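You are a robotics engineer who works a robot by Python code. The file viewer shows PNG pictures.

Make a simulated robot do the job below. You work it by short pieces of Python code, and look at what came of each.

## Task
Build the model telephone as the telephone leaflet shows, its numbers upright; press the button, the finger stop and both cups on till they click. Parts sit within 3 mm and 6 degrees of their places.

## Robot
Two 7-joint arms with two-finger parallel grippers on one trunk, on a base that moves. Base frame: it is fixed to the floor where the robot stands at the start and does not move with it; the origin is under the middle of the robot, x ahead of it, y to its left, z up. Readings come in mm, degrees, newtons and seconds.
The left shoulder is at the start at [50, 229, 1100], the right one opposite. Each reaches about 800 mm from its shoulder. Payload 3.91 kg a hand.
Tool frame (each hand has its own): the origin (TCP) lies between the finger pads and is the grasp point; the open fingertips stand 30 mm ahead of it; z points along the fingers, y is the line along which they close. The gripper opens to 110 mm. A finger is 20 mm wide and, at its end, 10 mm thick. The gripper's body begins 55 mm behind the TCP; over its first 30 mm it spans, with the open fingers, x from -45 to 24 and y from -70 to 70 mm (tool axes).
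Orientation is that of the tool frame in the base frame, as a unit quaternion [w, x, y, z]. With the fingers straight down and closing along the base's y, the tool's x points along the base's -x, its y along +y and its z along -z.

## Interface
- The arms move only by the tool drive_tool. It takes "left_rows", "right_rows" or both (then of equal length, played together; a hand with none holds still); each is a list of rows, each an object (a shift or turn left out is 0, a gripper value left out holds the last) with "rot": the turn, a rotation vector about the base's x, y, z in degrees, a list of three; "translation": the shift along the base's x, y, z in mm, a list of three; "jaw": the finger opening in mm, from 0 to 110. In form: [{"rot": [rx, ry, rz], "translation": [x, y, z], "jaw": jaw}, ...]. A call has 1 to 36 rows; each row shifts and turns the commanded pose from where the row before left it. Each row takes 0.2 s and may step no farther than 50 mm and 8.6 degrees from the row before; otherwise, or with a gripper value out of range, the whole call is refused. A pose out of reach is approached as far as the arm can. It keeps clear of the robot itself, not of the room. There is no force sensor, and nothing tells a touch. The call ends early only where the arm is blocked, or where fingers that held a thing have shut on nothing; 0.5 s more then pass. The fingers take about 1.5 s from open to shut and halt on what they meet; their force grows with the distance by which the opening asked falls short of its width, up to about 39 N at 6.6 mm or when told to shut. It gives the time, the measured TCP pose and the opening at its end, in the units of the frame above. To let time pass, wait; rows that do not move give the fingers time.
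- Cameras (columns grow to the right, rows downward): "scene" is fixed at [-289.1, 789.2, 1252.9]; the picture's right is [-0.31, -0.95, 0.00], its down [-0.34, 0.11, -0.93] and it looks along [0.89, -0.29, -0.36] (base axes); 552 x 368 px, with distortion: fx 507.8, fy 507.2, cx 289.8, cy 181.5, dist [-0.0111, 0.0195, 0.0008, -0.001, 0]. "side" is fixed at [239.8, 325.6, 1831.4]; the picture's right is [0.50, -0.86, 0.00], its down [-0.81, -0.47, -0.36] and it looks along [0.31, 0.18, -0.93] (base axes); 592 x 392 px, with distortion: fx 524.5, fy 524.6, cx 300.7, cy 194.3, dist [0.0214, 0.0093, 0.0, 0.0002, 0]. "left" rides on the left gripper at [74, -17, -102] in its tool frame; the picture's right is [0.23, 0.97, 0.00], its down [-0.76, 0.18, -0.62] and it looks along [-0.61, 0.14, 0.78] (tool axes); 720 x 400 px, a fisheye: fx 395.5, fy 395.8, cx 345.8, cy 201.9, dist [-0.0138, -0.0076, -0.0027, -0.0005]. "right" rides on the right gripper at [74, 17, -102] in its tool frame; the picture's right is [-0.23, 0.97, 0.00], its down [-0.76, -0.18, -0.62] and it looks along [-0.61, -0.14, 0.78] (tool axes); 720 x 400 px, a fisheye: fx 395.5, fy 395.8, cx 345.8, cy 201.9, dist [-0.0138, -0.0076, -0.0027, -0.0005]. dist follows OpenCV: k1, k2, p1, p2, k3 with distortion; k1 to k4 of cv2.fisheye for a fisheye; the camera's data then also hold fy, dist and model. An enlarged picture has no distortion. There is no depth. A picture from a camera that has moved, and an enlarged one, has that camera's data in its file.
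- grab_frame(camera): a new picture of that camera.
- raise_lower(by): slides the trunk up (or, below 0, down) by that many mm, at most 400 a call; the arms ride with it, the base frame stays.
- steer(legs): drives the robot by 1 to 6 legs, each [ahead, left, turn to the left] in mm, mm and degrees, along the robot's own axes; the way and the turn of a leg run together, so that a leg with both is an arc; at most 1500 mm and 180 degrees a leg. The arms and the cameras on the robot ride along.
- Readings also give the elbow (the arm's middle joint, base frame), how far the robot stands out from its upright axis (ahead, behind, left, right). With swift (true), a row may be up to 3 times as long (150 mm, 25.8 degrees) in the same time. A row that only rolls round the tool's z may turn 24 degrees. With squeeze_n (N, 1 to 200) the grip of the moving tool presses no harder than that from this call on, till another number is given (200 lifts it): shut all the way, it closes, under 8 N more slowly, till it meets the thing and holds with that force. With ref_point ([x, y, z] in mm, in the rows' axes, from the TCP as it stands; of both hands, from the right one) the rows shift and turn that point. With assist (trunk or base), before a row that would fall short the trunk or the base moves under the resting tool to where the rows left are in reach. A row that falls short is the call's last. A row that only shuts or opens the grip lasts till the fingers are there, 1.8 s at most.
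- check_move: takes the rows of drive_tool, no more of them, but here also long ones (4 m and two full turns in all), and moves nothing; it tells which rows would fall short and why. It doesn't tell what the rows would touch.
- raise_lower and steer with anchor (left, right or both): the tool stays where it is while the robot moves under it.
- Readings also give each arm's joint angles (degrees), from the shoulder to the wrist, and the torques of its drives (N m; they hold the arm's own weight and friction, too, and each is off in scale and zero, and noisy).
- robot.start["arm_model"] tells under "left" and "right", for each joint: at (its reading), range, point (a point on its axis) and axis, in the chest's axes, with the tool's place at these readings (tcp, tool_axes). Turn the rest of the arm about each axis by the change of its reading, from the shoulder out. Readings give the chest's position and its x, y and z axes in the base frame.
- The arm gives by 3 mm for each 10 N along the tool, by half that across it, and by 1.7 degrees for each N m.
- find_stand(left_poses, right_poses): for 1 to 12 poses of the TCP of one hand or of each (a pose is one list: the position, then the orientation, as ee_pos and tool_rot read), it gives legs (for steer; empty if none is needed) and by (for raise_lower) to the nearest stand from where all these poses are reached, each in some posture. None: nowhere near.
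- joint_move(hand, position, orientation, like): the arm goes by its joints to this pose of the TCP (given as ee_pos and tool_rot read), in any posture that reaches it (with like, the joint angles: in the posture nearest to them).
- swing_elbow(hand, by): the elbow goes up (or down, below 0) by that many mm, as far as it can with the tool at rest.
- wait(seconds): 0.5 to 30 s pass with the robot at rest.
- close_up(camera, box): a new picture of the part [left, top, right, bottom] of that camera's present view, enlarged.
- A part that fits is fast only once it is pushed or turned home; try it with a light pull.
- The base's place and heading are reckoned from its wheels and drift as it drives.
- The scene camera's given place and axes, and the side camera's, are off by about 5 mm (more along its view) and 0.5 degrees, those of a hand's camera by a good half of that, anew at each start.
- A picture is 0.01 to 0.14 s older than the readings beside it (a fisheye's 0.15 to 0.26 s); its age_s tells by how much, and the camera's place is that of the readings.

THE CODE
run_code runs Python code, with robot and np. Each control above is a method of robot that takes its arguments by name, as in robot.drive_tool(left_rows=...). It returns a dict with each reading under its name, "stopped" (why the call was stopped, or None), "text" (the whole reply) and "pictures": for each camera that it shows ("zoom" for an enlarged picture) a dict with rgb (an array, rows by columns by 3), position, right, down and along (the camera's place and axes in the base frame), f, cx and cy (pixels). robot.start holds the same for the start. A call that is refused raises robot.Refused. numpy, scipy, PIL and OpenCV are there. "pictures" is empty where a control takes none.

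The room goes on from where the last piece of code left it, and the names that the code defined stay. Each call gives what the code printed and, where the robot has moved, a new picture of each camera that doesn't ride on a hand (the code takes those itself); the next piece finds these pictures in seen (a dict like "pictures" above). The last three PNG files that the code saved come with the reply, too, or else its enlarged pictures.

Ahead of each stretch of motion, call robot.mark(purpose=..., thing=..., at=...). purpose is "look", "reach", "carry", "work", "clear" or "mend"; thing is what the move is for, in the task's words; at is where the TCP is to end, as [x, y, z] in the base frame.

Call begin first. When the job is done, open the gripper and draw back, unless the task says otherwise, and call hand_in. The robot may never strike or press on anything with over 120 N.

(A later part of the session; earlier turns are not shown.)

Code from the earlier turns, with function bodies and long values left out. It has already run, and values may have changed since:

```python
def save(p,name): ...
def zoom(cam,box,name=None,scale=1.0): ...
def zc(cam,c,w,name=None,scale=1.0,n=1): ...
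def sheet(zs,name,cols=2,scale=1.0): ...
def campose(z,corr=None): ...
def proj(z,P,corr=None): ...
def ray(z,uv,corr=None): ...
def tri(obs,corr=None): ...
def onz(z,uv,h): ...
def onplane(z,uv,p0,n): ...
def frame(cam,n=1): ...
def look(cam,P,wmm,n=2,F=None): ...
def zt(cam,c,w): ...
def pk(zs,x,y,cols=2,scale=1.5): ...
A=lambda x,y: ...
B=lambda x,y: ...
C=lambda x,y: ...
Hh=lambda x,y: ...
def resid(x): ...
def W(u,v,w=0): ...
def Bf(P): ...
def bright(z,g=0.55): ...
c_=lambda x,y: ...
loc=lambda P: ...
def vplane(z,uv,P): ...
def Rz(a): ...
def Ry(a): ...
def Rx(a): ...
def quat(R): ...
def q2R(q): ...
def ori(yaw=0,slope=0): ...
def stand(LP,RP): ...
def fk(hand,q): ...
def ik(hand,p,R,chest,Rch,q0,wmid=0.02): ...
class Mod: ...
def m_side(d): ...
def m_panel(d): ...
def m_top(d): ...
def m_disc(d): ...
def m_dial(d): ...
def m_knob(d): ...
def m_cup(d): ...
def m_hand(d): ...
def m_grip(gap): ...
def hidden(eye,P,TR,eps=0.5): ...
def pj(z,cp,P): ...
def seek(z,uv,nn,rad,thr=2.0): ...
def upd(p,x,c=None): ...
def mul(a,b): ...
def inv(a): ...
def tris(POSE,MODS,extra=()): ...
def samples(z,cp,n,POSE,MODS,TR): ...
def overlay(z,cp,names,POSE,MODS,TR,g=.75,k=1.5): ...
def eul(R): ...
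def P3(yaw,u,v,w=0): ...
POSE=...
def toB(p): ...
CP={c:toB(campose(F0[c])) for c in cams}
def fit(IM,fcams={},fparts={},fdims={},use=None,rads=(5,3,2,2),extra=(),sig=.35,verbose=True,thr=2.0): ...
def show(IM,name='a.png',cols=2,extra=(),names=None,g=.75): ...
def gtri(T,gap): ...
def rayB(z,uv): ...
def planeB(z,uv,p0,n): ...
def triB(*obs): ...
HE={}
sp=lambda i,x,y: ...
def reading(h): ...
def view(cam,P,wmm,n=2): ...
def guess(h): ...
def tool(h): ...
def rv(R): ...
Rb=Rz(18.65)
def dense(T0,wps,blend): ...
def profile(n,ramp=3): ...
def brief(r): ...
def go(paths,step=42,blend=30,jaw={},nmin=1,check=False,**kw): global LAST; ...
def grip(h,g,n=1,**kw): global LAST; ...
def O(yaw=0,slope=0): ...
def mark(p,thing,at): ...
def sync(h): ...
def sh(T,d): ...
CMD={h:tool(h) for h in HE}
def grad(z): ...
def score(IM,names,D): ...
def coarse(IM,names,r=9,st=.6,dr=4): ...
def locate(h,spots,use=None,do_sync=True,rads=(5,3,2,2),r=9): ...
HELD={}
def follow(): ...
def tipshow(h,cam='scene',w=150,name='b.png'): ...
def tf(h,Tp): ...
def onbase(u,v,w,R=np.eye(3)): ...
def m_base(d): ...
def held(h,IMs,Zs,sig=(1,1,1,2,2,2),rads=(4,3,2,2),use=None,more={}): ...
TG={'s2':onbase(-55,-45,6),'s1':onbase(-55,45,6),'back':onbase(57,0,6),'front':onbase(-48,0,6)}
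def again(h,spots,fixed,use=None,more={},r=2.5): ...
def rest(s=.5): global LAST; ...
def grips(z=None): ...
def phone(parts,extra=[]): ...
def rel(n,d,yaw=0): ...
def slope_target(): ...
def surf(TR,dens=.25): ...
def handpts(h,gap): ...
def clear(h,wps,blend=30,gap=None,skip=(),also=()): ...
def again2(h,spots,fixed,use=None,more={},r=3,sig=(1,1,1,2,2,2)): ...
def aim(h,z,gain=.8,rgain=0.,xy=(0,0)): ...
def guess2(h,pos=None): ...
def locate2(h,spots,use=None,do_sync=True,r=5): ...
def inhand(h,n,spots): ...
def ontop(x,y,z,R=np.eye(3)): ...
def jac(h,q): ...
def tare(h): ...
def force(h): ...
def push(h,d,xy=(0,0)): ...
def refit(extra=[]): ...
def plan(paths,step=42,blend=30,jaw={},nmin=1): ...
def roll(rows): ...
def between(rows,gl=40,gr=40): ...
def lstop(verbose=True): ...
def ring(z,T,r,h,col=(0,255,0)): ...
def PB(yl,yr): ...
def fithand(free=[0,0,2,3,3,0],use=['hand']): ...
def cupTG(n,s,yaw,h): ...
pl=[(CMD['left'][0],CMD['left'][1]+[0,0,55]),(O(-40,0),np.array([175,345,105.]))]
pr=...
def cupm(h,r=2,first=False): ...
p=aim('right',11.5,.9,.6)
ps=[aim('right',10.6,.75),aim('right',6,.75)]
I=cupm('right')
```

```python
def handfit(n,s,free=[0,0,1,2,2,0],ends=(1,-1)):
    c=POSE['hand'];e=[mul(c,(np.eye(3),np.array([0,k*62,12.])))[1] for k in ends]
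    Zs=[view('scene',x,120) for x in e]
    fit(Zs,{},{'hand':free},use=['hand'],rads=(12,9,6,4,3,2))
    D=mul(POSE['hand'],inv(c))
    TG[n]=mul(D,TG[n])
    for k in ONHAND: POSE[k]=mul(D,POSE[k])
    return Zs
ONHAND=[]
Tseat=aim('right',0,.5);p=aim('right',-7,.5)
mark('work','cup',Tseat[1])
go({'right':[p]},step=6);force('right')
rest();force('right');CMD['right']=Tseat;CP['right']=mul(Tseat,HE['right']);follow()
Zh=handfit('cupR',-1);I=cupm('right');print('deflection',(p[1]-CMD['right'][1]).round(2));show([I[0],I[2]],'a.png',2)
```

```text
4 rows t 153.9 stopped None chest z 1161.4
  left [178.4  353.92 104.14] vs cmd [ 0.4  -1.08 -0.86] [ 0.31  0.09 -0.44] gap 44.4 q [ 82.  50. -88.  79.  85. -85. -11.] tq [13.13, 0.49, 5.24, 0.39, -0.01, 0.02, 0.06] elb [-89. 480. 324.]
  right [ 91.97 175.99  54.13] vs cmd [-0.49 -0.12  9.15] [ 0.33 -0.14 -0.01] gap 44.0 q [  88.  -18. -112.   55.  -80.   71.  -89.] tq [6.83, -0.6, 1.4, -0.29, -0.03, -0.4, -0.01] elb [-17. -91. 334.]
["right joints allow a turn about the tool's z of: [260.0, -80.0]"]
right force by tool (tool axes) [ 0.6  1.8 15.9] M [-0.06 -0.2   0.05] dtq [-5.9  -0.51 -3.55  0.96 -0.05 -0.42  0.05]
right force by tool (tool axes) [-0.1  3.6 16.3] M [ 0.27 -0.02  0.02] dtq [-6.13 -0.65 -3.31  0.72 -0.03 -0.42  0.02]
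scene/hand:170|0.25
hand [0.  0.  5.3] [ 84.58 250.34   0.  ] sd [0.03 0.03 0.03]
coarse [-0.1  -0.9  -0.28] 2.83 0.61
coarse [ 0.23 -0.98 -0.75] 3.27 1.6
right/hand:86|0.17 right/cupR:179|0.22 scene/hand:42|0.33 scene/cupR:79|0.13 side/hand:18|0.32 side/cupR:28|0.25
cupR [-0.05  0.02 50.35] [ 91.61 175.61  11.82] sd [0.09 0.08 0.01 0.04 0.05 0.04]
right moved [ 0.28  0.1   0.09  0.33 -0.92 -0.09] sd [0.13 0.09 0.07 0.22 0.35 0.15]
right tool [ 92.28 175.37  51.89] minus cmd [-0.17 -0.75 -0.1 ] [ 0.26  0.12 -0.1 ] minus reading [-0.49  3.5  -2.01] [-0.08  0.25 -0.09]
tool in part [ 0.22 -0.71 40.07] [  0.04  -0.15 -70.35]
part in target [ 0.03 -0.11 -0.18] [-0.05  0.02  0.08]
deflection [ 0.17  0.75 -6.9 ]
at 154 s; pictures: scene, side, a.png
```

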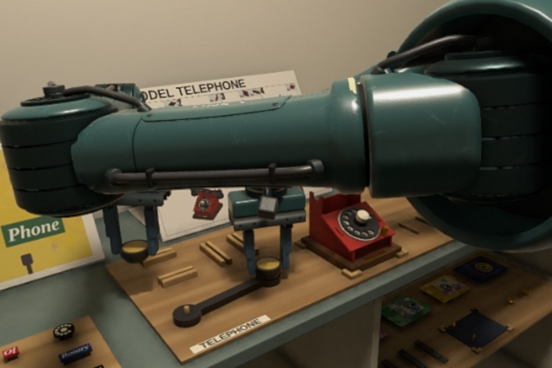

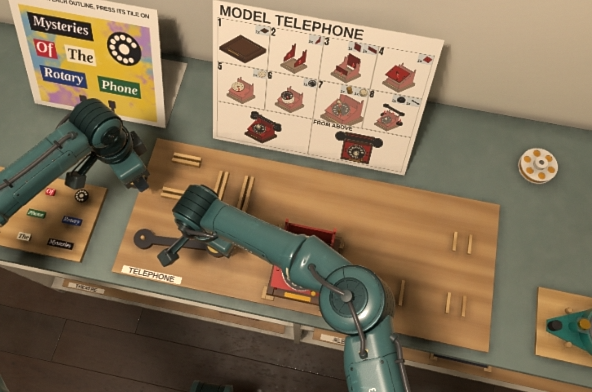

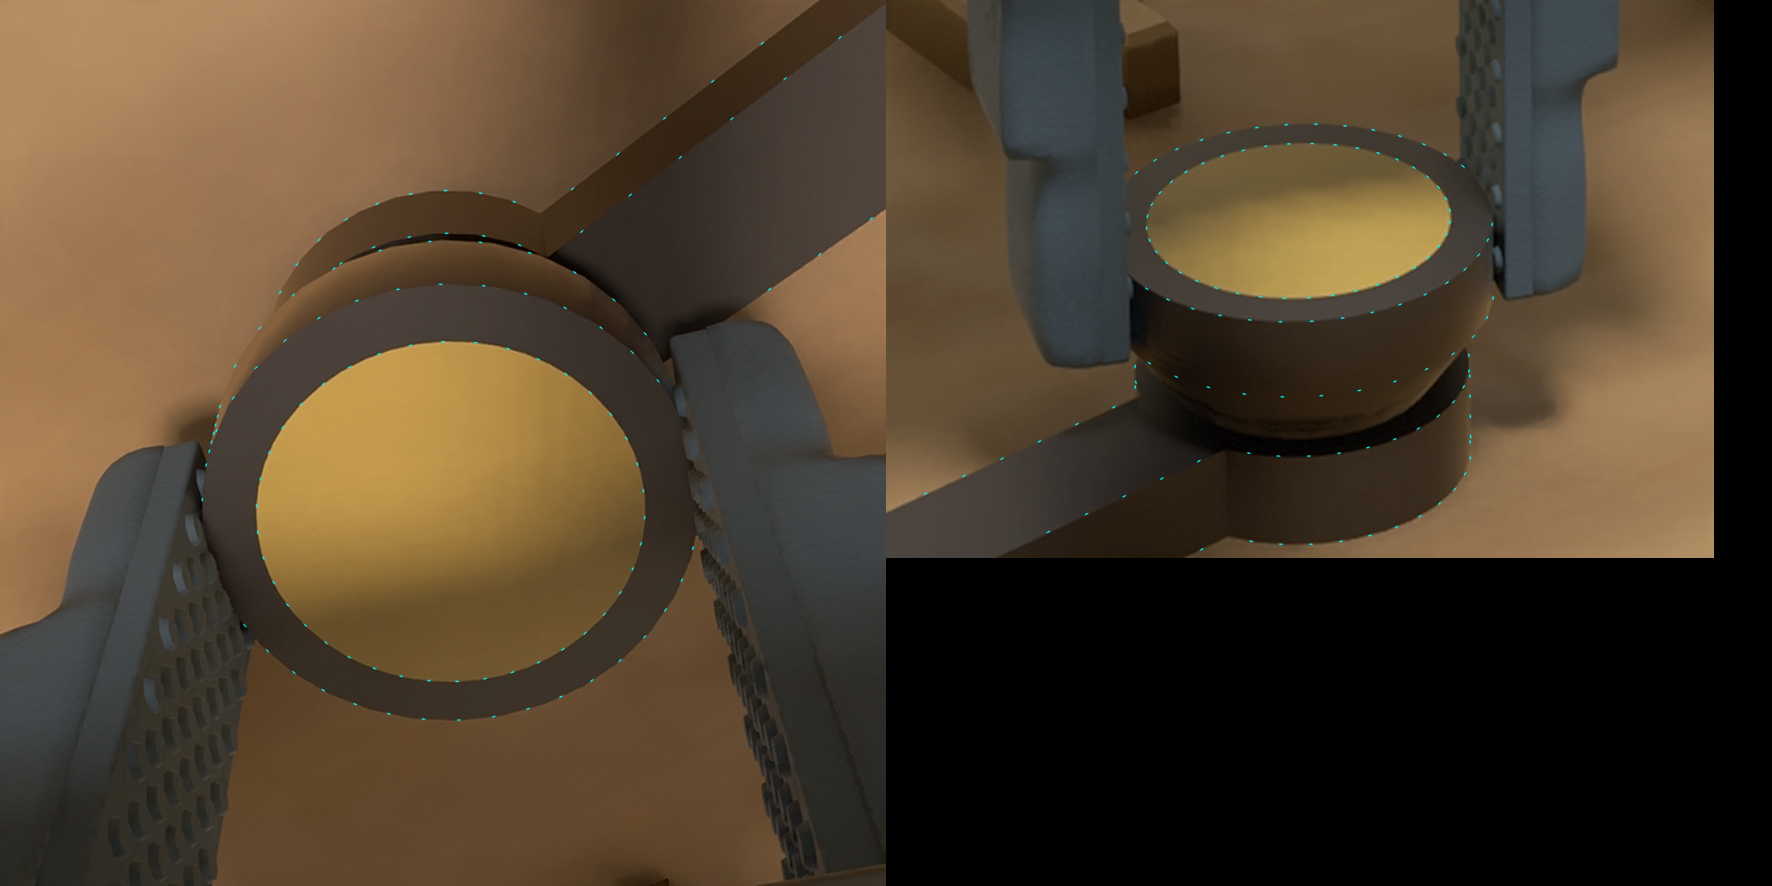

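```python
Tseat=CMD['right'];H0=POSE['hand']
p=push('right',-9.4)
mark('work','cup',Tseat[1]+[0,0,2.5])
go({'right':[p]});rest();force('right')
CMD['right']=(Tseat[0],Tseat[1]+[0,0,2.5]);CP['right']=mul(CMD['right'],HE['right']);follow()
c=TG['cupR'][1];e=mul(H0,(np.eye(3),np.array([0,62,12.])))[1]
Zs=[view('scene',c+[0,0,12],100),view('scene',e,120),view('side',c+[0,0,12],110),view('side',e,120)]
K=view('right',c+[0,0,12],80)
show(Zs[:2]+[K],'a.png',2)
fit(Zs,{},{'hand':[1,1,1,2,2,3],'cupR':[.5,.5,.01,2,2,2]},use=['hand','cupR'],rads=(20,14,9,6,4,3,2))
print('cup on handset',mul(inv(POSE['hand']),POSE['cupR'])[1])
```

```text
1 rows t 155.0 stopped None chest z 1160.6
  left [179.85 353.53 104.04] vs cmd [ 1.85 -1.47 -0.96] [ 0.21  0.14 -0.44] gap 44.4 q [ 82.  50. -88.  79.  85. -85. -11.] tq [13.88, 1.39, 5.24, 0.75, -0.06, 0.02, 0.09] elb [-88. 480. 321.]
  right [ 91.81 174.26  53.09] vs cmd [-0.45 -1.1  -8.2 ] [-0.03 -0.22  0.09] gap 44.0 q [  88.  -17. -112.   56.  -80.   72.  -88.] tq [12.82, -0.73, 5.13, -1.39, 0.04, 0.06, -0.04] elb [-16. -92. 335.]
["right joints allow a turn about the tool's z of: [260.0, -80.0]"]
right force by tool (tool axes) [-0.6 -0.5  0.4] M [-0.08  0.15 -0.04] dtq [-0.22  0.43 -0.05 -0.11  0.01  0.01 -0.04]
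scene/hand:150|0.17 scene/cupR:75|0.11 side/hand:91|0.19 side/cupR:31|0.21
hand [-0.08  0.09  5.34] [ 84.36 250.28   2.59] sd [0.03 0.1  0.02 0.03 0.02 0.03]
cupR [-0.09  0.   50.35] [ 91.43 175.57  14.73] sd [0.12 0.1  0.01 0.05 0.06 0.04]
cup on handset [  0.07 -75.06  12.04]
at 155 s; pictures: scene, side, a.png
```

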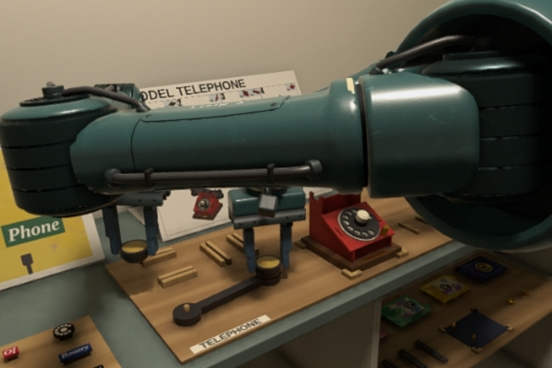

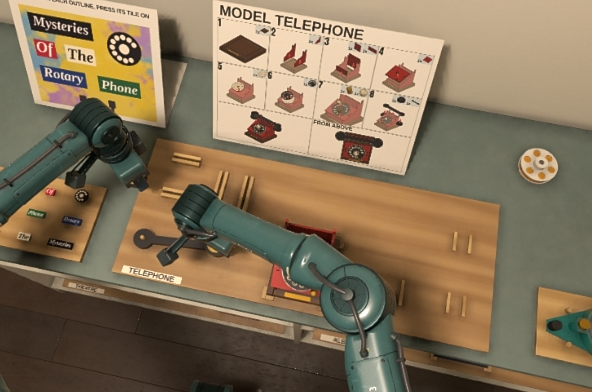

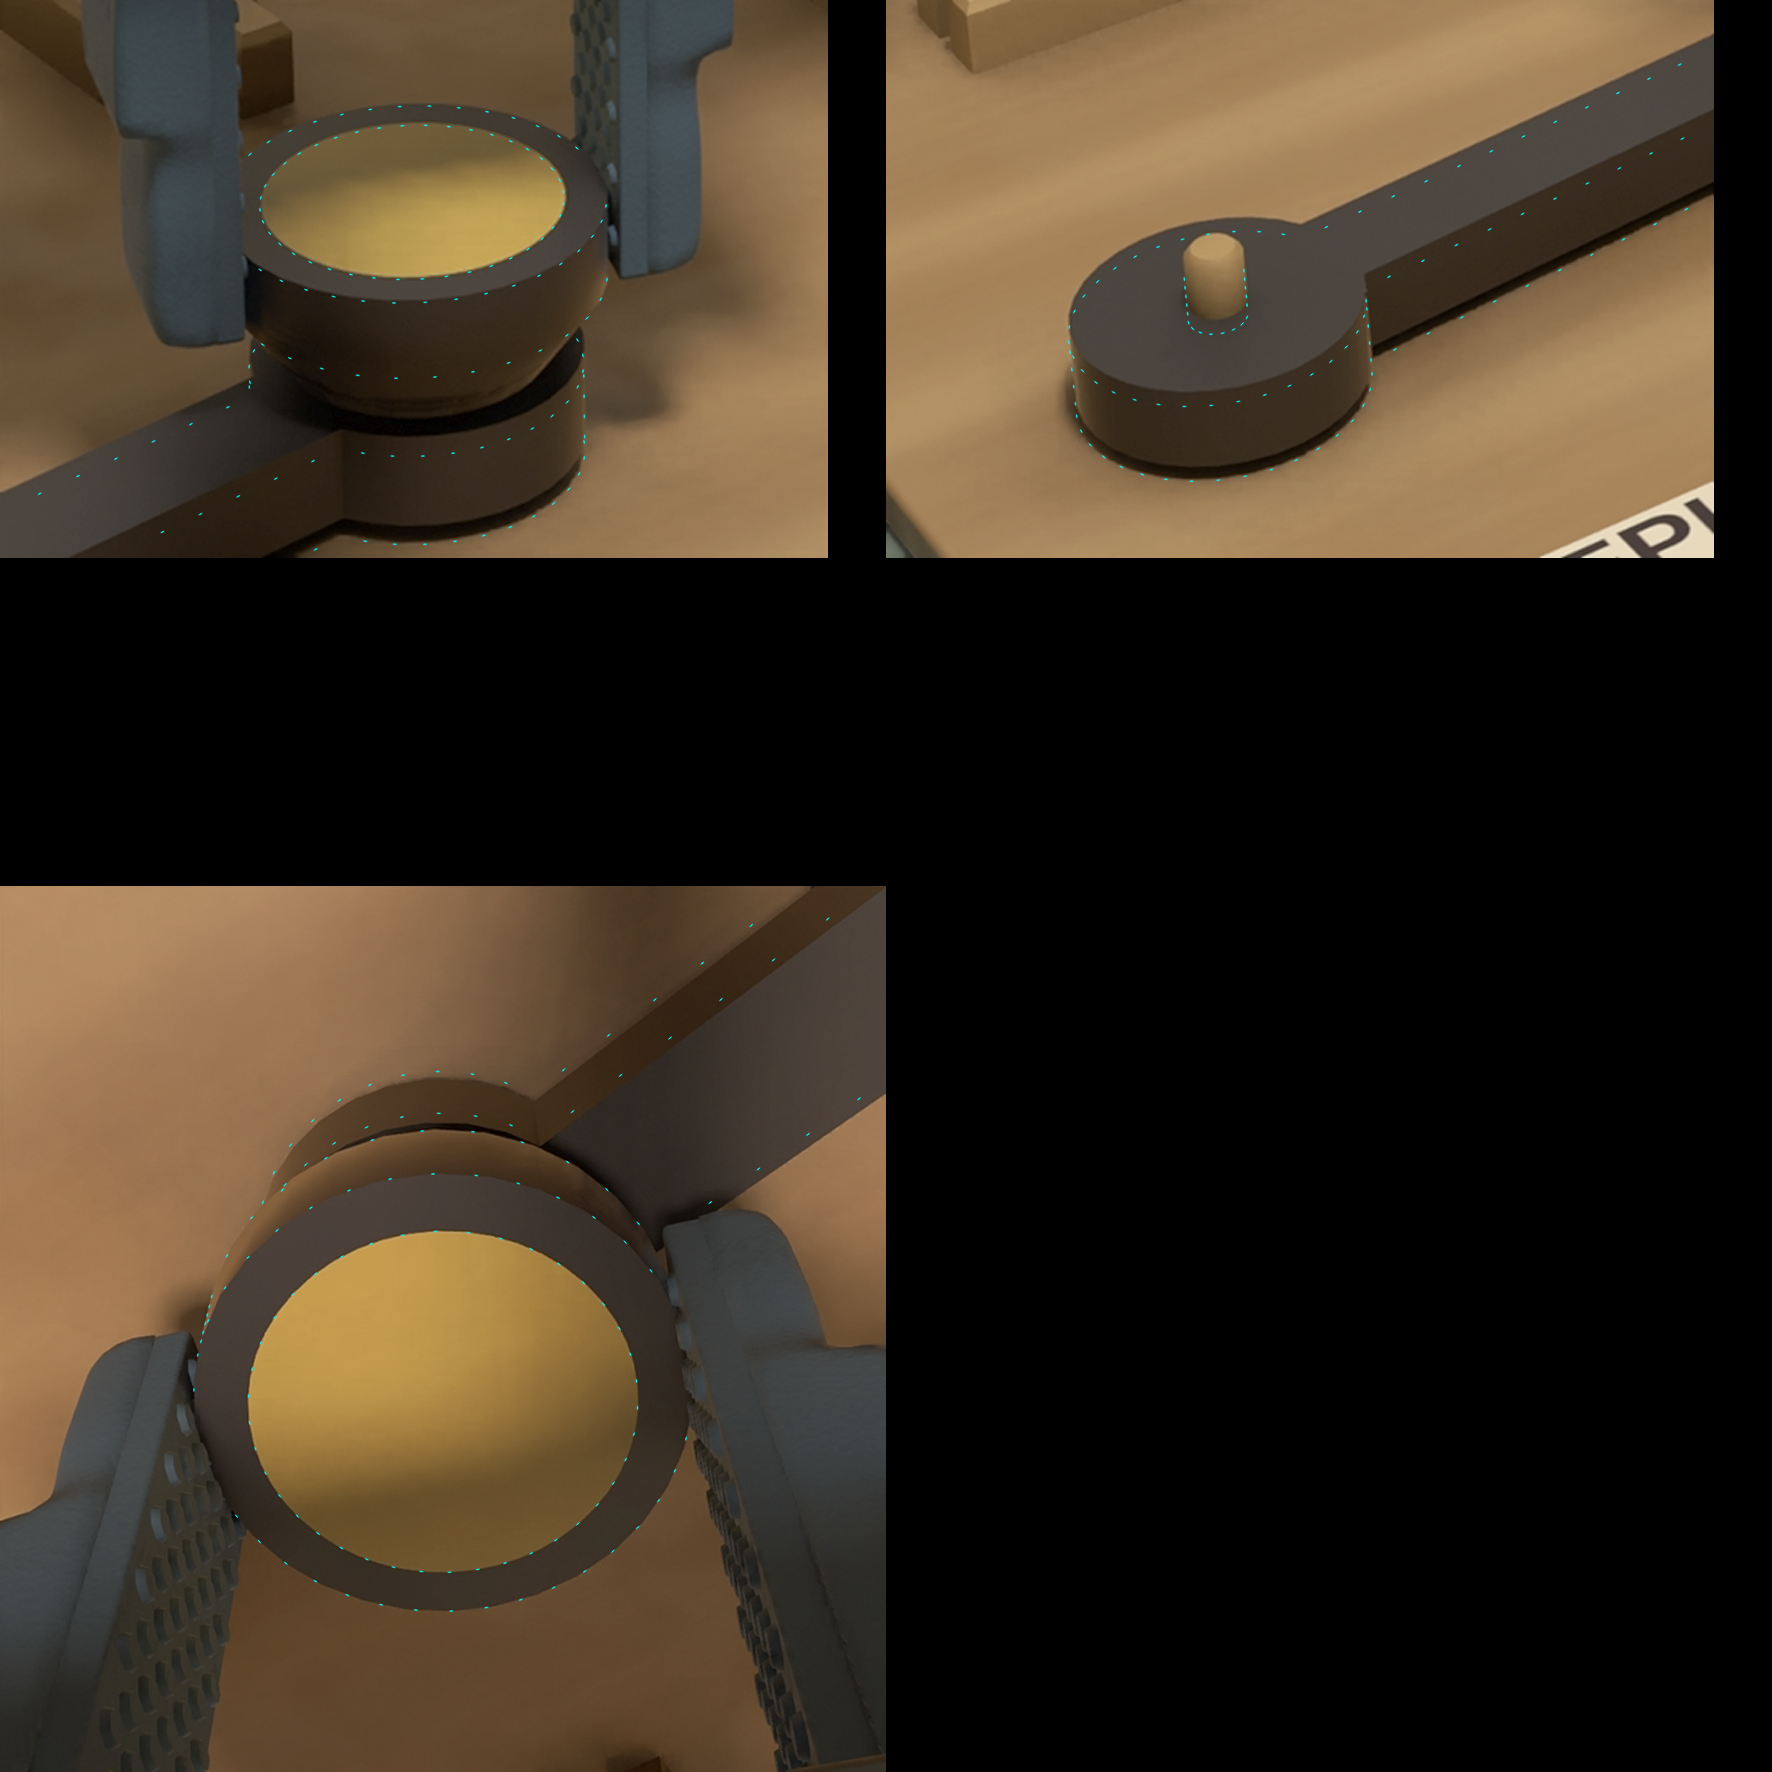

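```python
p=push('right',2.9)
mark('work','cup',p[1])
go({'right':[p]});force('right')
mark('clear','cup',p[1])
grip('right',58);HELD.pop('right');TG.pop('cupR')
RELR=(POSE['hand'][0].T@POSE['cupR'][0],np.array([0,-75,12.]))
POSE['hand']=(Rz(5.33),np.array([84.45,250.3,0.]));POSE['cupR']=mul(POSE['hand'],RELR);ONHAND=['cupR']
Zh=fithand();POSE['cupR']=mul(POSE['hand'],RELR)
hy=eul(POSE['hand'][0])[2];yl=hy-90
cupTG('cupL',1,yl,'left')
guess2('left');CMD['left']=tool('left');print(CMD['left'][1])
HC=np.array([85,125,240.])
TH=(Rx(-90),HC)                                  # handset at the hand-over
GL=(O(-90,0),np.array([0,28,31.5]))              # left tool in handset
GR=mul((Rx(180),np.zeros(3)),(O(-90,0),np.array([0,0,19.5])))  # right tool in handset
print(mul(TH,GL),mul(TH,GR))
```

```text
1 rows t 155.9 stopped None chest z 1160.9
  left [179.89 353.63 103.84] vs cmd [ 1.89 -1.37 -1.16] [ 0.21  0.14 -0.44] gap 44.4 q [ 82.  50. -88.  79.  85. -85. -11.] tq [13.24, 0.78, 5.49, 0.65, 0.03, -0.06, 0.05] elb [-90. 478. 324.]
  right [ 92.88 174.95  50.59] vs cmd [ 0.59 -0.41 -0.9 ] [-0.03 -0.22  0.09] gap 44.0 q [  88.  -18. -112.   56.  -80.   71.  -88.] tq [12.13, 0.05, 4.77, -0.79, 0.0, -0.11, -0.08] elb [-19. -93. 335.]
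["right joints allow a turn about the tool's z of: [260.0, -80.0]"]
right force by tool (tool axes) [ 0.9 -1.9  1.1] M [-0.49 -0.16 -0.03] dtq [-0.6   0.14 -0.18  0.46 -0.02 -0.13 -0.02]
t 156.4 right gap 58.2 None pos vs cmd [-0.49 -1.42 -2.6 ]
scene/hand:168|0.23 side/hand:96|0.23
hand [0.  0.  5.3] [ 84.45 250.22   0.  ] sd [0.02 0.02 0.02]
[178.96 354.36 104.37]
(array([[-0.,  1.,  0.],
       [ 0.,  0., -1.],
       [-1., -0., -0.]]), array([ 85. , 156.5, 212. ])) (array([[-0.,  1.,  0.],
       [-0., -0.,  1.],
       [ 1.,  0.,  0.]]), array([ 85. , 105.5, 240. ]))
at 156 s; pictures: scene, side, 1103_zoom.png, 1104_zoom.png, 1105_zoom.png
```

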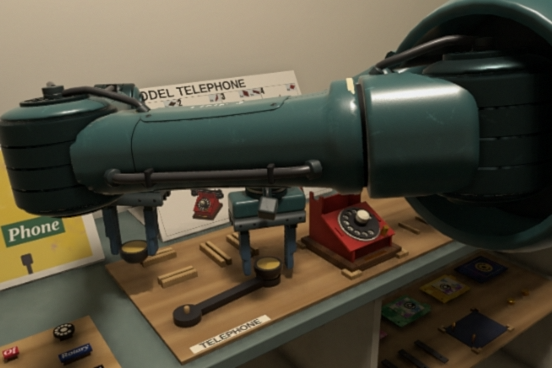

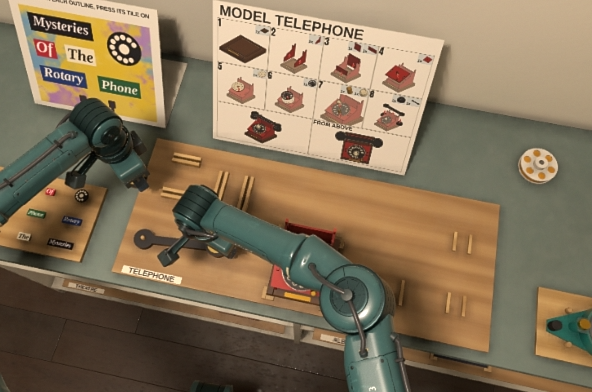

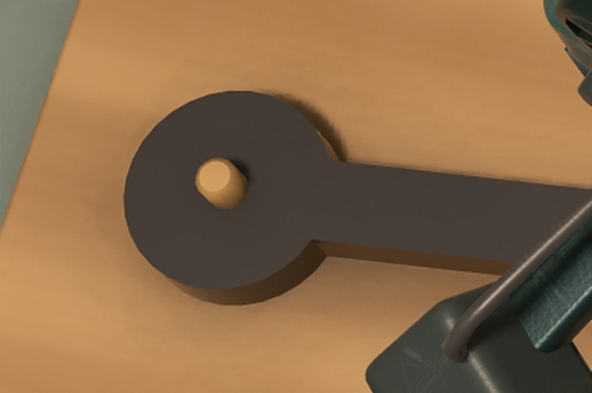

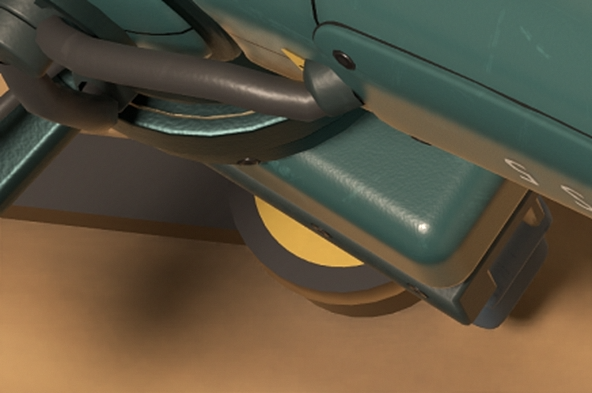

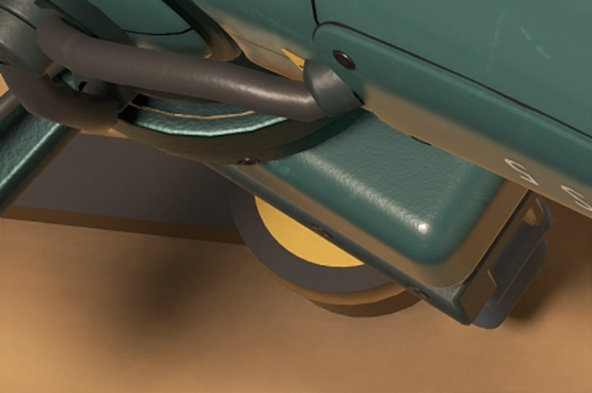

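```python
def longrows(seq):
    o={}
    for h in seq:
        R,p=CMD[h];L=[]
        for R2,p2 in seq[h]:
            L.append({'translation':(Rb@(p2-p)).tolist(),'rot':(Rb@rv(R2@R.T)).tolist()});R,p=R2,p2
        o[h+'_rows']=L
    return o
def up(T,d): return (T[0],T[1]+np.array(d,float))
RW=up(mul(TH,GR),[0,-55,0])
pr=[up(CMD['right'],[0,0,70]),RW]
pl=[tf('left',rel('cupL',[0,0,48])),tf('left',rel('cupL',[0,0,22]))]
TF=(Rx(180),np.array([130,.7,106.]))
seq={'left':[CMD['left'],pl[0],tf('left',rel('cupL',[0,0,-7])),mul(POSE['hand'],GL),up(mul(POSE['hand'],GL),[0,0,60]),mul(TH,GL),mul(TH,GL),up(mul(TH,GL),[0,80,0]),up(mul(TH,GL),[0,80,0]),up(mul(TH,GL),[0,80,0])],
     'right':[pr[0],RW,RW,RW,RW,RW,mul(TH,GR),mul(TH,GR),up(mul(TF,GR),[0,0,60]),mul(TF,GR)]}
print(robot.check_move(**longrows(seq))['text'])
clear('right',pr,gap=58);clear('left',pl)
LAG={'left':5};T=between(plan({'left':pl,'right':pr},45),46,58)
go({'left':pl,'right':pr},step=45,jaw={'right':[(.5,40)]},check=True);LAG={}
```

```text
every row is in reach
hand clear [6, 18, 44, 60, 66, 71, 70, 69, 69, 69, 70, 71, 72, 74, 76, 78, 80, 79, 76, 75, 74, 73, 72, 71, 69]
hand clear [62, 62, 63, 64, 65, 67, 65, 63, 60, 58, 56, 55, 53, 53, 52, 52, 52, 52, 51, 52, 51, 49, 45, 39, 31]
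part clear [54, 53, 53, 53, 53, 53, 53, 54, 55, 56, 55, 53, 50, 48, 45, 43, 42, 41, 41, 40, 39, 36, 31, 24, 14]
hands apart [46, 46, 52, 66, 78, 87, 95, 94, 101, 111, 117, 128, 138, 151, 164, 174, 178, 179]
18 rows every row is in reach
at 156 s; pictures: scene, side
```

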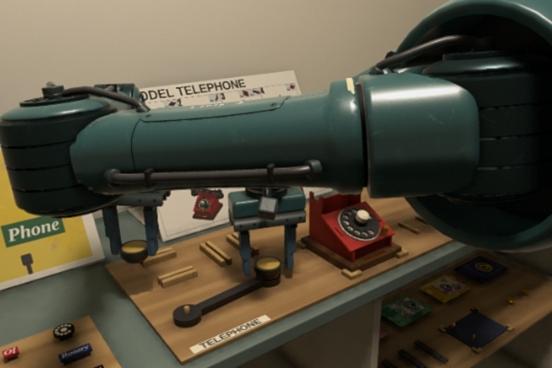

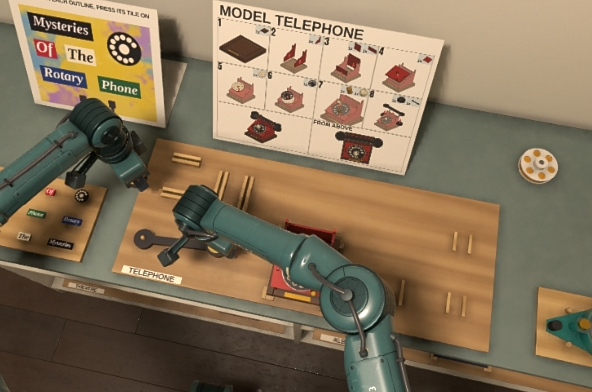

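```python
mark('carry','cup',pl[-1][1])
LAG={'left':5};go({'left':pl,'right':pr},step=45,jaw={'right':[(.5,40)]});LAG={}
rest();tare('left');guess2('right')
I=cupm('left',4,True);show(I,'a.png',2)
```

```text
18 rows t 160.3 stopped None chest z 1160.5
  left [ 78.33 325.11  73.34] vs cmd [ 0.62 -0.39 -1.6 ] [-0.43 -0.25 -0.12] gap 44.4 q [ 78.  62. -91. 106.  82. -80. -40.] tq [10.87, 1.38, 5.35, 0.94, -0.03, -0.08, 0.12] elb [-140.  522.  317.]
  right [ 82.35  48.06 238.69] vs cmd [-2.65 -2.44 -1.31] [-0.33 -0.24 -0.3 ] gap 40.5 q [ 58.  40. -68. 103. -32.  33. -81.] tq [10.29, 0.97, 6.77, 2.36, 0.58, -0.1, -0.15] elb [ -97. -386.  222.]
["left joints allow a turn about the tool's z of: [130.0, -210.0]", "right joints allow a turn about the tool's z of: [320.0, -110.0]"]
coarse [ 0.2  -0.02 -0.61] 2.32 0.34
coarse [ 0.35 -0.1  -0.46] 2.59 1.36
left/hand:101|0.20 left/cupL:178|0.22 scene/hand:78|0.36 scene/cupL:40|0.21 side/hand:34|0.43 side/cupL:16|0.34
cupL [  0.1   -0.72 -79.56] [ 77.94 324.27  32.67] sd [0.1  0.11 0.01 0.06 0.04 0.06]
left moved [ 0.07 -0.09  0.03 -0.29 -0.28 -0.16] sd [0.05 0.09 0.04 0.26 0.14 0.11]
left tool [ 77.89 325.36  73.89] minus cmd [-0.2   0.03 -0.2 ] [ 0.03 -0.07  0.08] minus reading [-1.28  4.62  0.69] [ 0.06 -0.11  0.36]
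tool in part [-0.57  0.21 41.23] [-0.17  0.13 -4.91]
part in target [ 0.69  0.3  20.67] [ 0.1  -0.72  0.21]
at 161 s; pictures: scene, side, a.png
```

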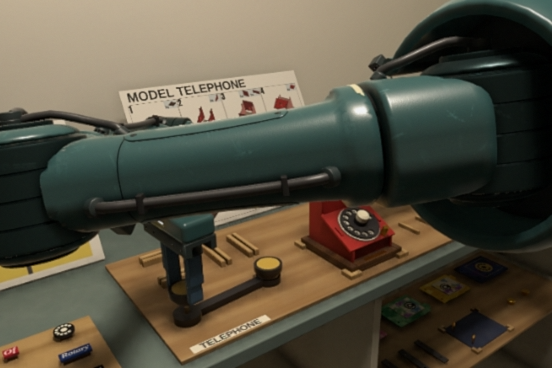

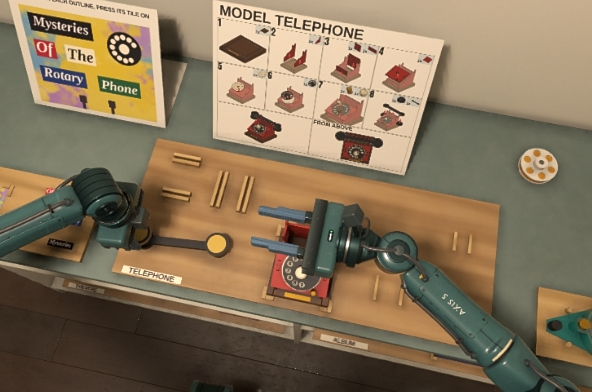

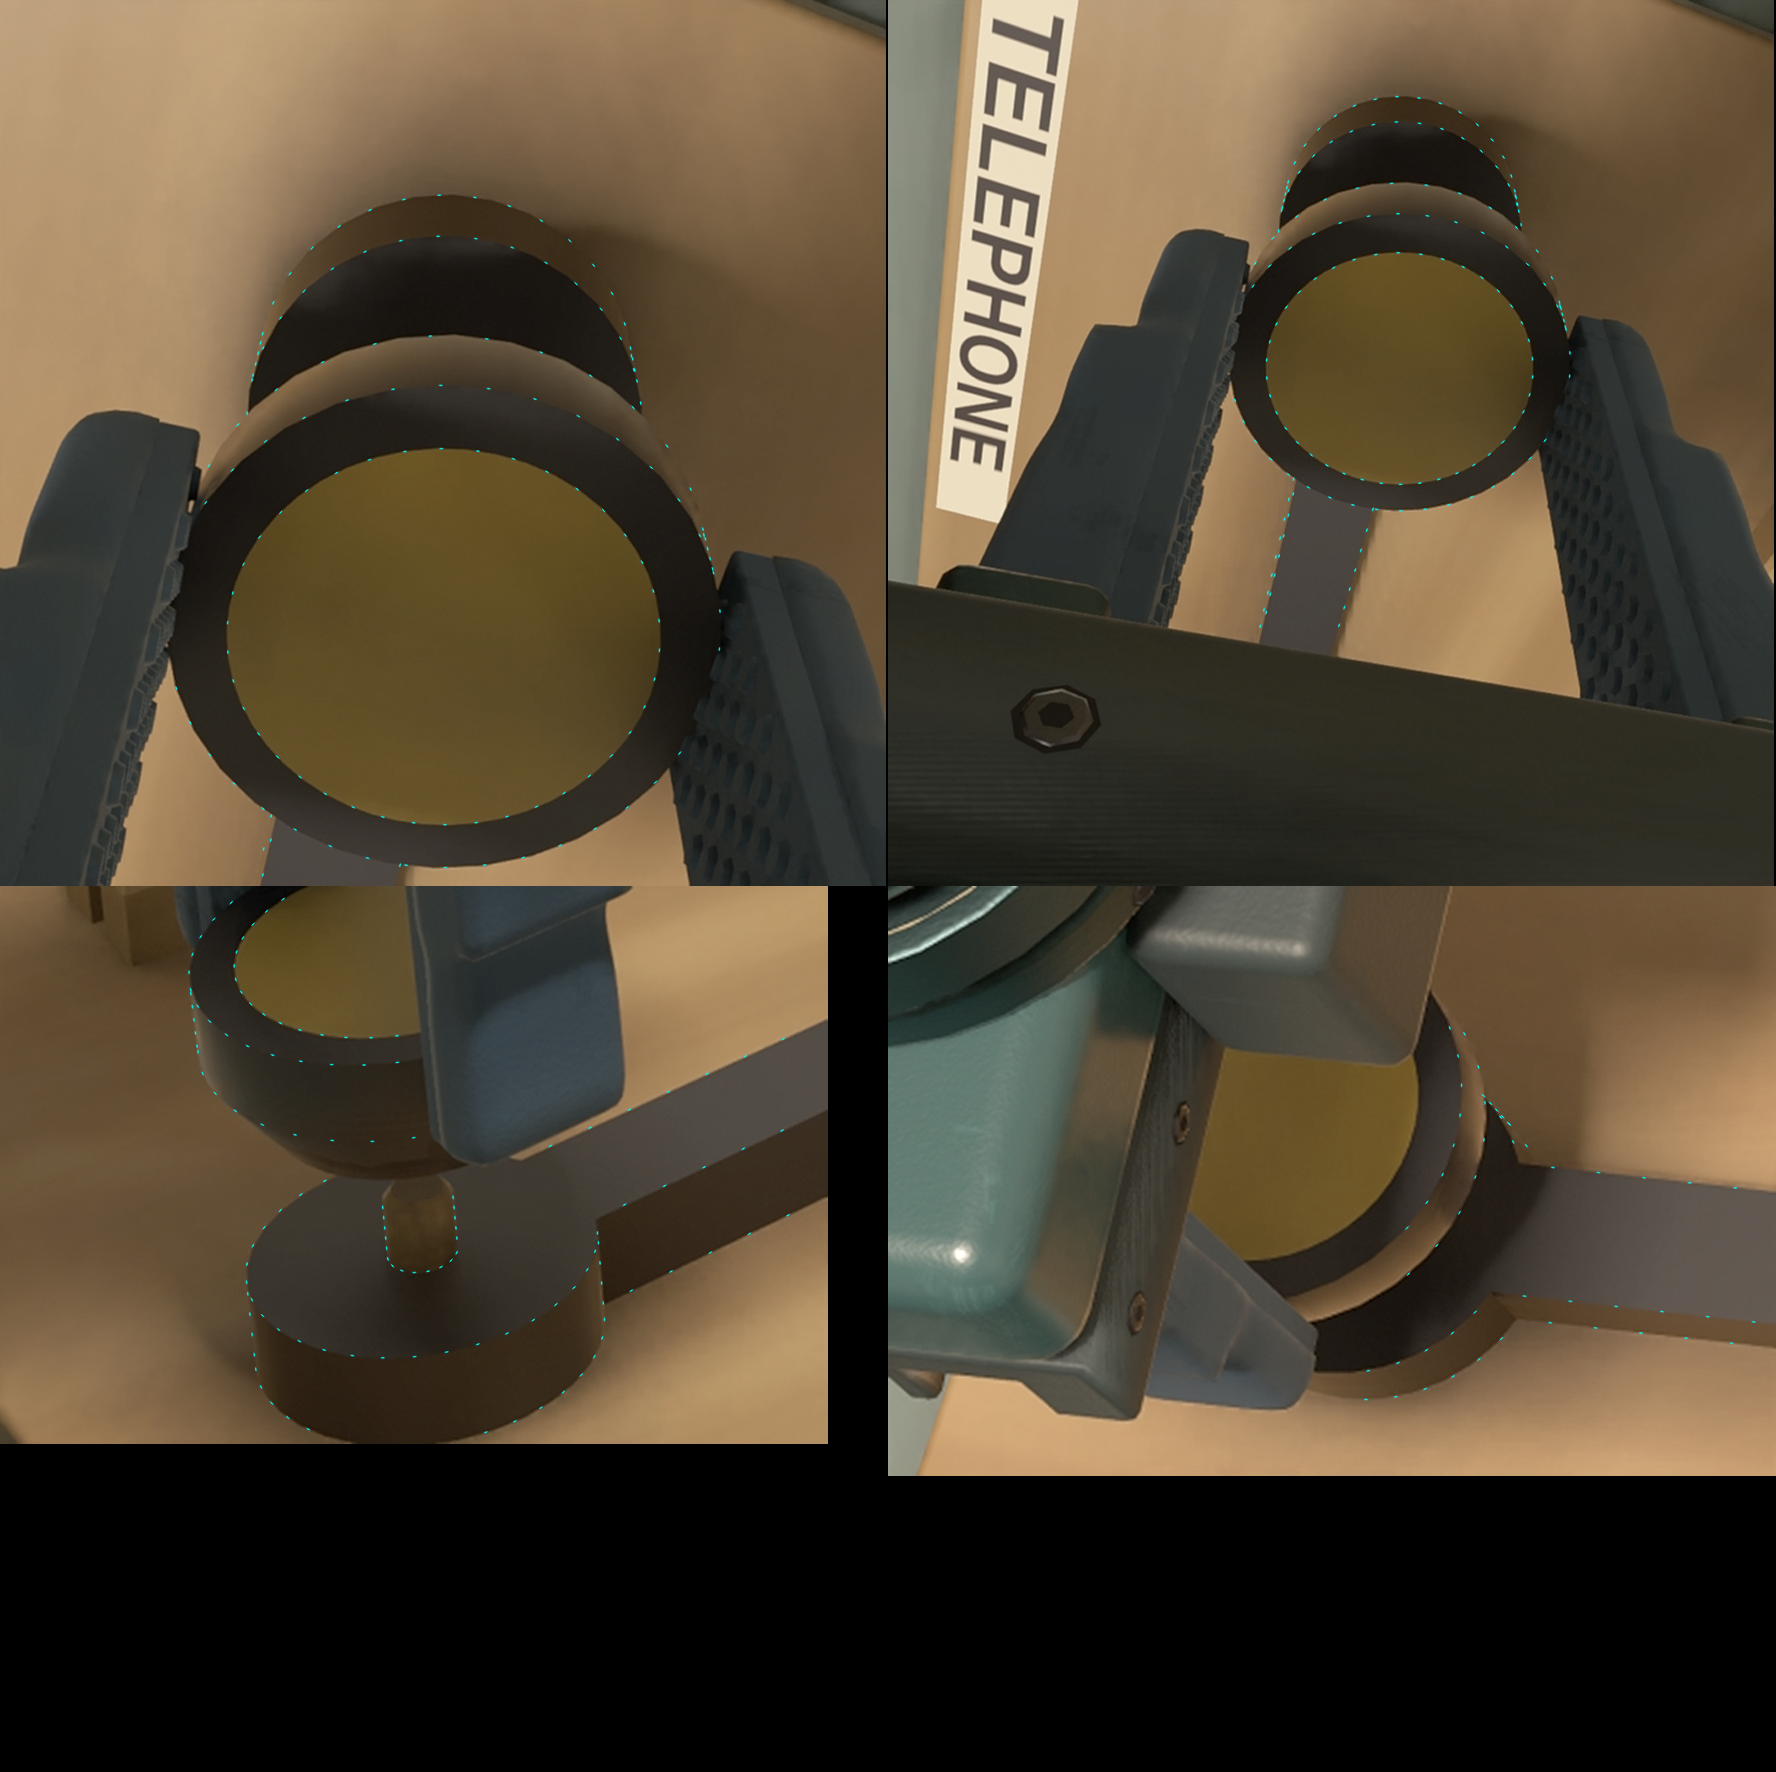

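```python
p=aim('left',11.5,.9,.7)
mark('carry','cup',p[1])
go({'left':[p]},step=20)
rest();tare('left');I=cupm('left');show([I[0],I[2]],'a.png',2)
```

```text
1 rows t 161.4 stopped None chest z 1160.5
  left [ 76.69 326.82  63.79] vs cmd [-0.94  1.24 -0.94] [ 0.13  0.2  -0.62] gap 44.4 q [ 77.  61. -92. 105.  80. -79. -40.] tq [10.34, 1.3, 5.24, 0.73, -0.08, 0.05, 0.04] elb [-141.  518.  313.]
  right [ 83.49  48.94 238.39] vs cmd [-1.51 -1.56 -1.61] [-0.28 -0.3  -0.01] gap 40.5 q [ 58.  39. -68. 103. -32.  33. -81.] tq [10.61, 0.65, 6.62, 2.72, 0.49, -0.08, -0.08] elb [ -97. -386.  222.]
["left joints allow a turn about the tool's z of: [130.0, -210.0]"]
coarse [ 0.2  -0.51 -0.33] 2.45 0.51
coarse [-0.2  -0.35  0.13] 2.04 1.23
left/hand:96|0.22 left/cupL:183|0.20 scene/hand:64|0.37 scene/cupL:47|0.22 side/hand:26|0.27 side/cupL:14|0.45
cupL [  0.07   0.16 -80.08] [ 77.95 324.56  22.94] sd [0.1  0.11 0.01 0.06 0.05 0.05]
left moved [ 0.19 -0.07  0.01 -0.25 -0.42  0.54] sd [0.06 0.11 0.05 0.31 0.17 0.12]
left tool [ 78.04 325.04  64.11] minus cmd [ 0.42 -0.54 -0.61] [ 0.24 -0.02 -0.36] minus reading [0.01 2.97 0.82] [ 0.11 -0.22  0.26]
tool in part [-0.57  0.23 41.17] [-0.15 -0.01 -4.9 ]
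part in target [ 0.41  0.36 10.94] [ 0.07  0.16 -0.31]
at 162 s; pictures: scene, side, a.png
```

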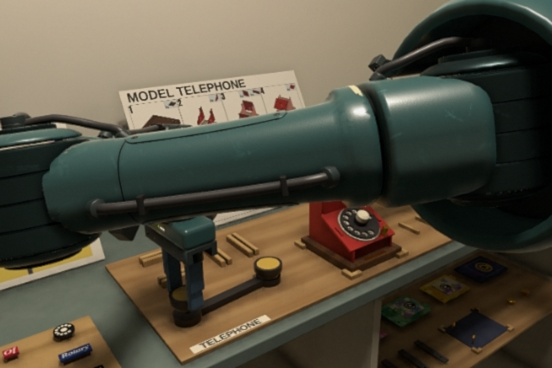

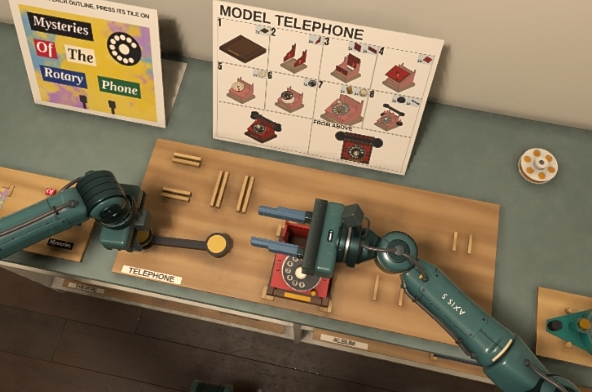

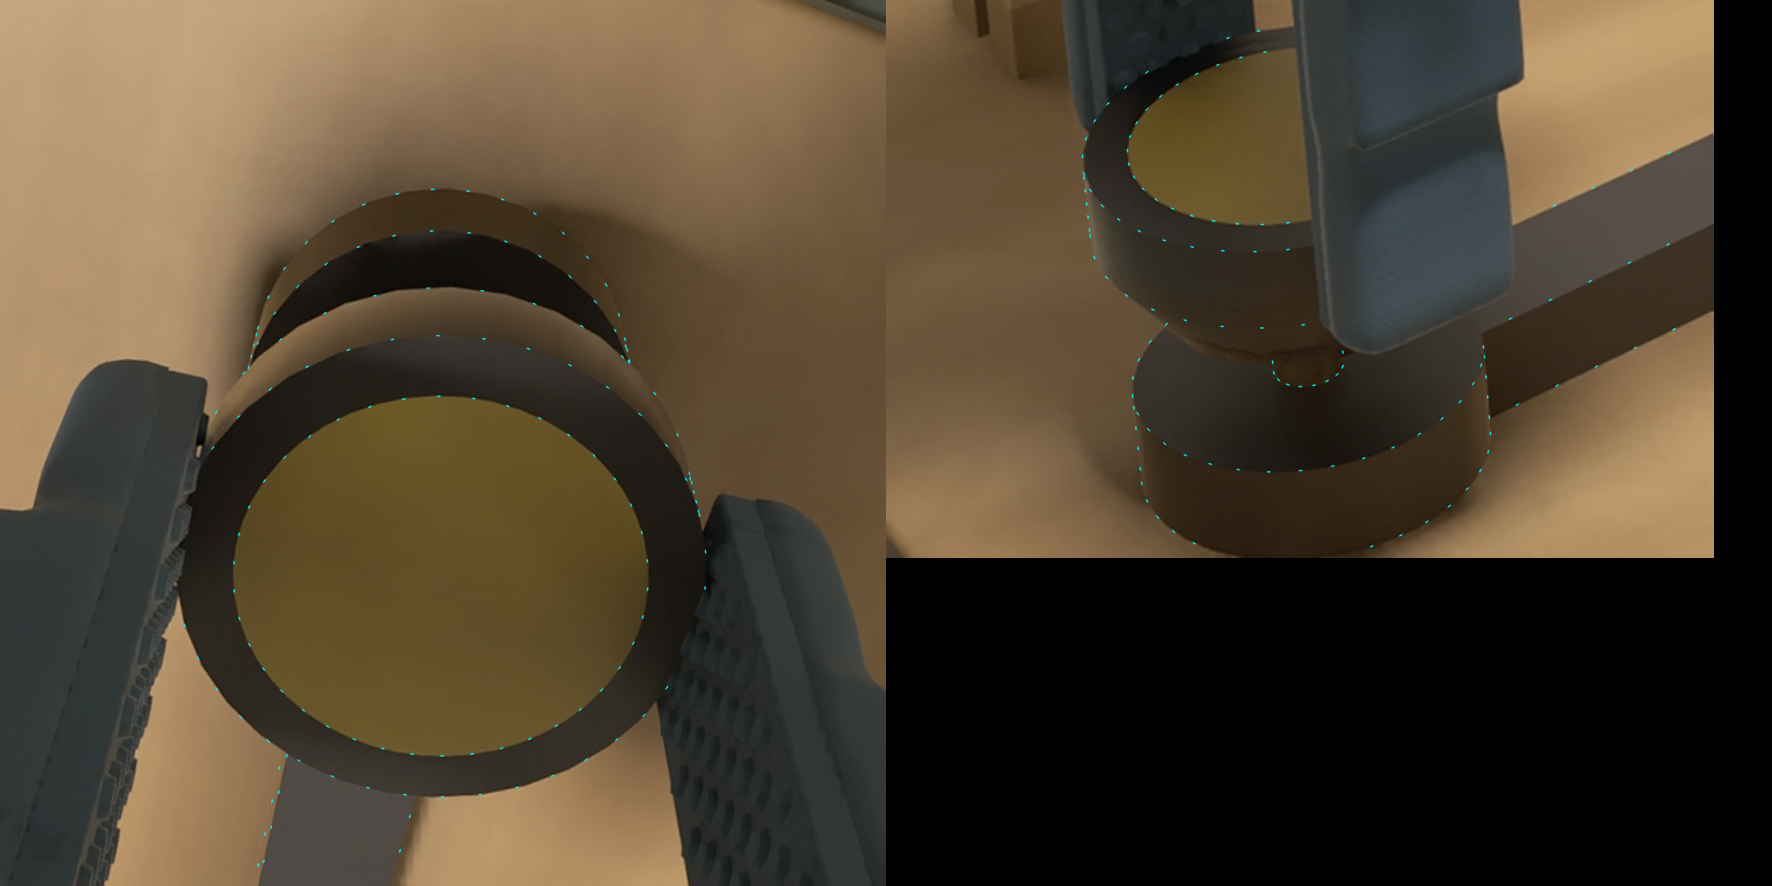

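```python
ps=[aim('left',10.2,.75),aim('left',5.5,.75)]
mark('work','cup',aim('left',0)[1])
go({'left':ps},step=3,blend=.5)
rest();F=force('left');I=cupm('left')
zz=mul(inv(TG['cupL']),POSE['cupL'])[1][2]
if zz<7.5 and F[2]<4:
    Tseat=aim('left',0,.5);p=aim('left',-7,.5)
    go({'left':[p]},step=6);force('left')
    rest();force('left');CMD['left']=Tseat;CP['left']=mul(Tseat,HE['left']);follow()
    Zh=handfit('cupL',1);I=cupm('left');print('deflection',(p[1]-CMD['left'][1]).round(2))
show([I[0],I[2]],'a.png',2)
```

```text
2 rows t 162.8 stopped None chest z 1160.5
  left [ 79.6  325.26  59.01] vs cmd [ 1.87 -0.04  0.34] [-0.13  0.06 -0.26] gap 44.4 q [ 76.  61. -92. 105.  80. -79. -40.] tq [10.44, 1.96, 5.24, 1.18, -0.01, -0.03, 0.08] elb [-141.  515.  311.]
  right [ 83.43  48.75 238.39] vs cmd [-1.57 -1.75 -1.61] [-0.26 -0.19 -0.12] gap 40.5 q [ 58.  39. -68. 103. -32.  33. -81.] tq [10.51, 1.11, 6.47, 2.43, 0.49, -0.11, -0.08] elb [ -97. -386.  222.]
["left joints allow a turn about the tool's z of: [130.0, -210.0]"]
left force by tool (tool axes) [ 0.  -0.3  0.6] M [-0.09  0.01 -0.02] dtq [-0.5   0.05  0.02  0.02 -0.03  0.    0.02]
coarse [-0.76  0.32  0.56] 2.41 0.55
coarse [-0.58 -0.15 -0.58] 2.25 1.24
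left/hand:80|0.16 left/cupL:182|0.19 scene/hand:52|0.31 scene/cupL:49|0.20 side/hand:26|0.31 side/cupL:15|0.61
cupL [  0.09   0.1  -80.11] [ 77.47 325.09  17.92] sd [0.1  0.11 0.01 0.06 0.04 0.05]
left moved [-0.02 -0.15  0.02 -0.45  0.13  0.17] sd [0.07 0.11 0.05 0.32 0.18 0.13]
left tool [ 77.56 325.62  59.03] minus cmd [-0.17  0.33  0.36] [-0.13 -0.04 -0.01] minus reading [-1.71  3.33  0.84] [-0.   -0.1   0.25]
tool in part [-0.58  0.23 41.11] [-0.14 -0.08 -4.88]
part in target [-0.2  -0.02  5.92] [ 0.09  0.1  -0.34]
4 rows t 164.3 stopped None chest z 1160.0
  left [ 78.4  323.12  53.53] vs cmd [ 0.82 -2.4   7.42] [ 0.    0.1  -0.25] gap 44.4 q [ 76.  61. -92. 104.  80. -78. -40.] tq [5.16, -0.21, 1.93, -0.03, -0.19, 0.86, 0.03] elb [-140.  517.  308.]
  right [ 82.42  49.51 238.39] vs cmd [-2.58 -0.99 -1.61] [-0.23 -0.37 -0.07] gap 40.5 q [ 57.  40. -68. 103. -32.  33. -81.] tq [10.03, 1.46, 6.42, 2.71, 0.52, -0.07, -0.04] elb [ -97. -386.  222.]
["left joints allow a turn about the tool's z of: [130.0, -210.0]"]
left force by tool (tool axes) [-3.5  5.1 17.5] M [0.22 0.07 0.02] dtq [-5.95 -2.   -3.38 -1.06 -0.21  0.91 -0.02]
left force by tool (tool axes) [-3.1  2.3 15.4] M [-0.22  0.09 -0.01] dtq [-5.14 -1.68 -3.47 -0.43 -0.18  0.8   0.01]
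scene/hand:129|0.26
hand [0.  0.  5.1] [ 84.74 249.9    0.  ] sd [0.03 0.03 0.04]
coarse [ 0.56 -0.3   0.05] 2.44 0.56
coarse [ 0.28  0.1  -0.  ] 2.26 1.44
left/hand:72|0.18 left/cupL:184|0.19 scene/hand:47|0.37 scene/cupL:47|0.20 side/hand:22|0.22 side/cupL:14|0.33
cupL [  0.13  -0.01 -80.02] [ 78.04 324.64  11.97] sd [0.11 0.11 0.01 0.06 0.04 0.05]
left moved [-0.06 -0.01  0.01 -0.07  0.22  0.15] sd [0.08 0.13 0.05 0.34 0.21 0.15]
left tool [ 78.13 325.17  53.05] minus cmd [ 0.54 -0.35 -0.06] [0.   0.06 0.09] minus reading [-2.14  5.54  0.36] [-0.   -0.04  0.34]
tool in part [-0.51  0.27 41.08] [-0.25  0.03 -4.87]
part in target [-0.04 -0.03 -0.03] [ 0.13 -0.01 -0.05]
deflection [-0.54  0.35 -6.94]
at 165 s; pictures: scene, side, a.png
```

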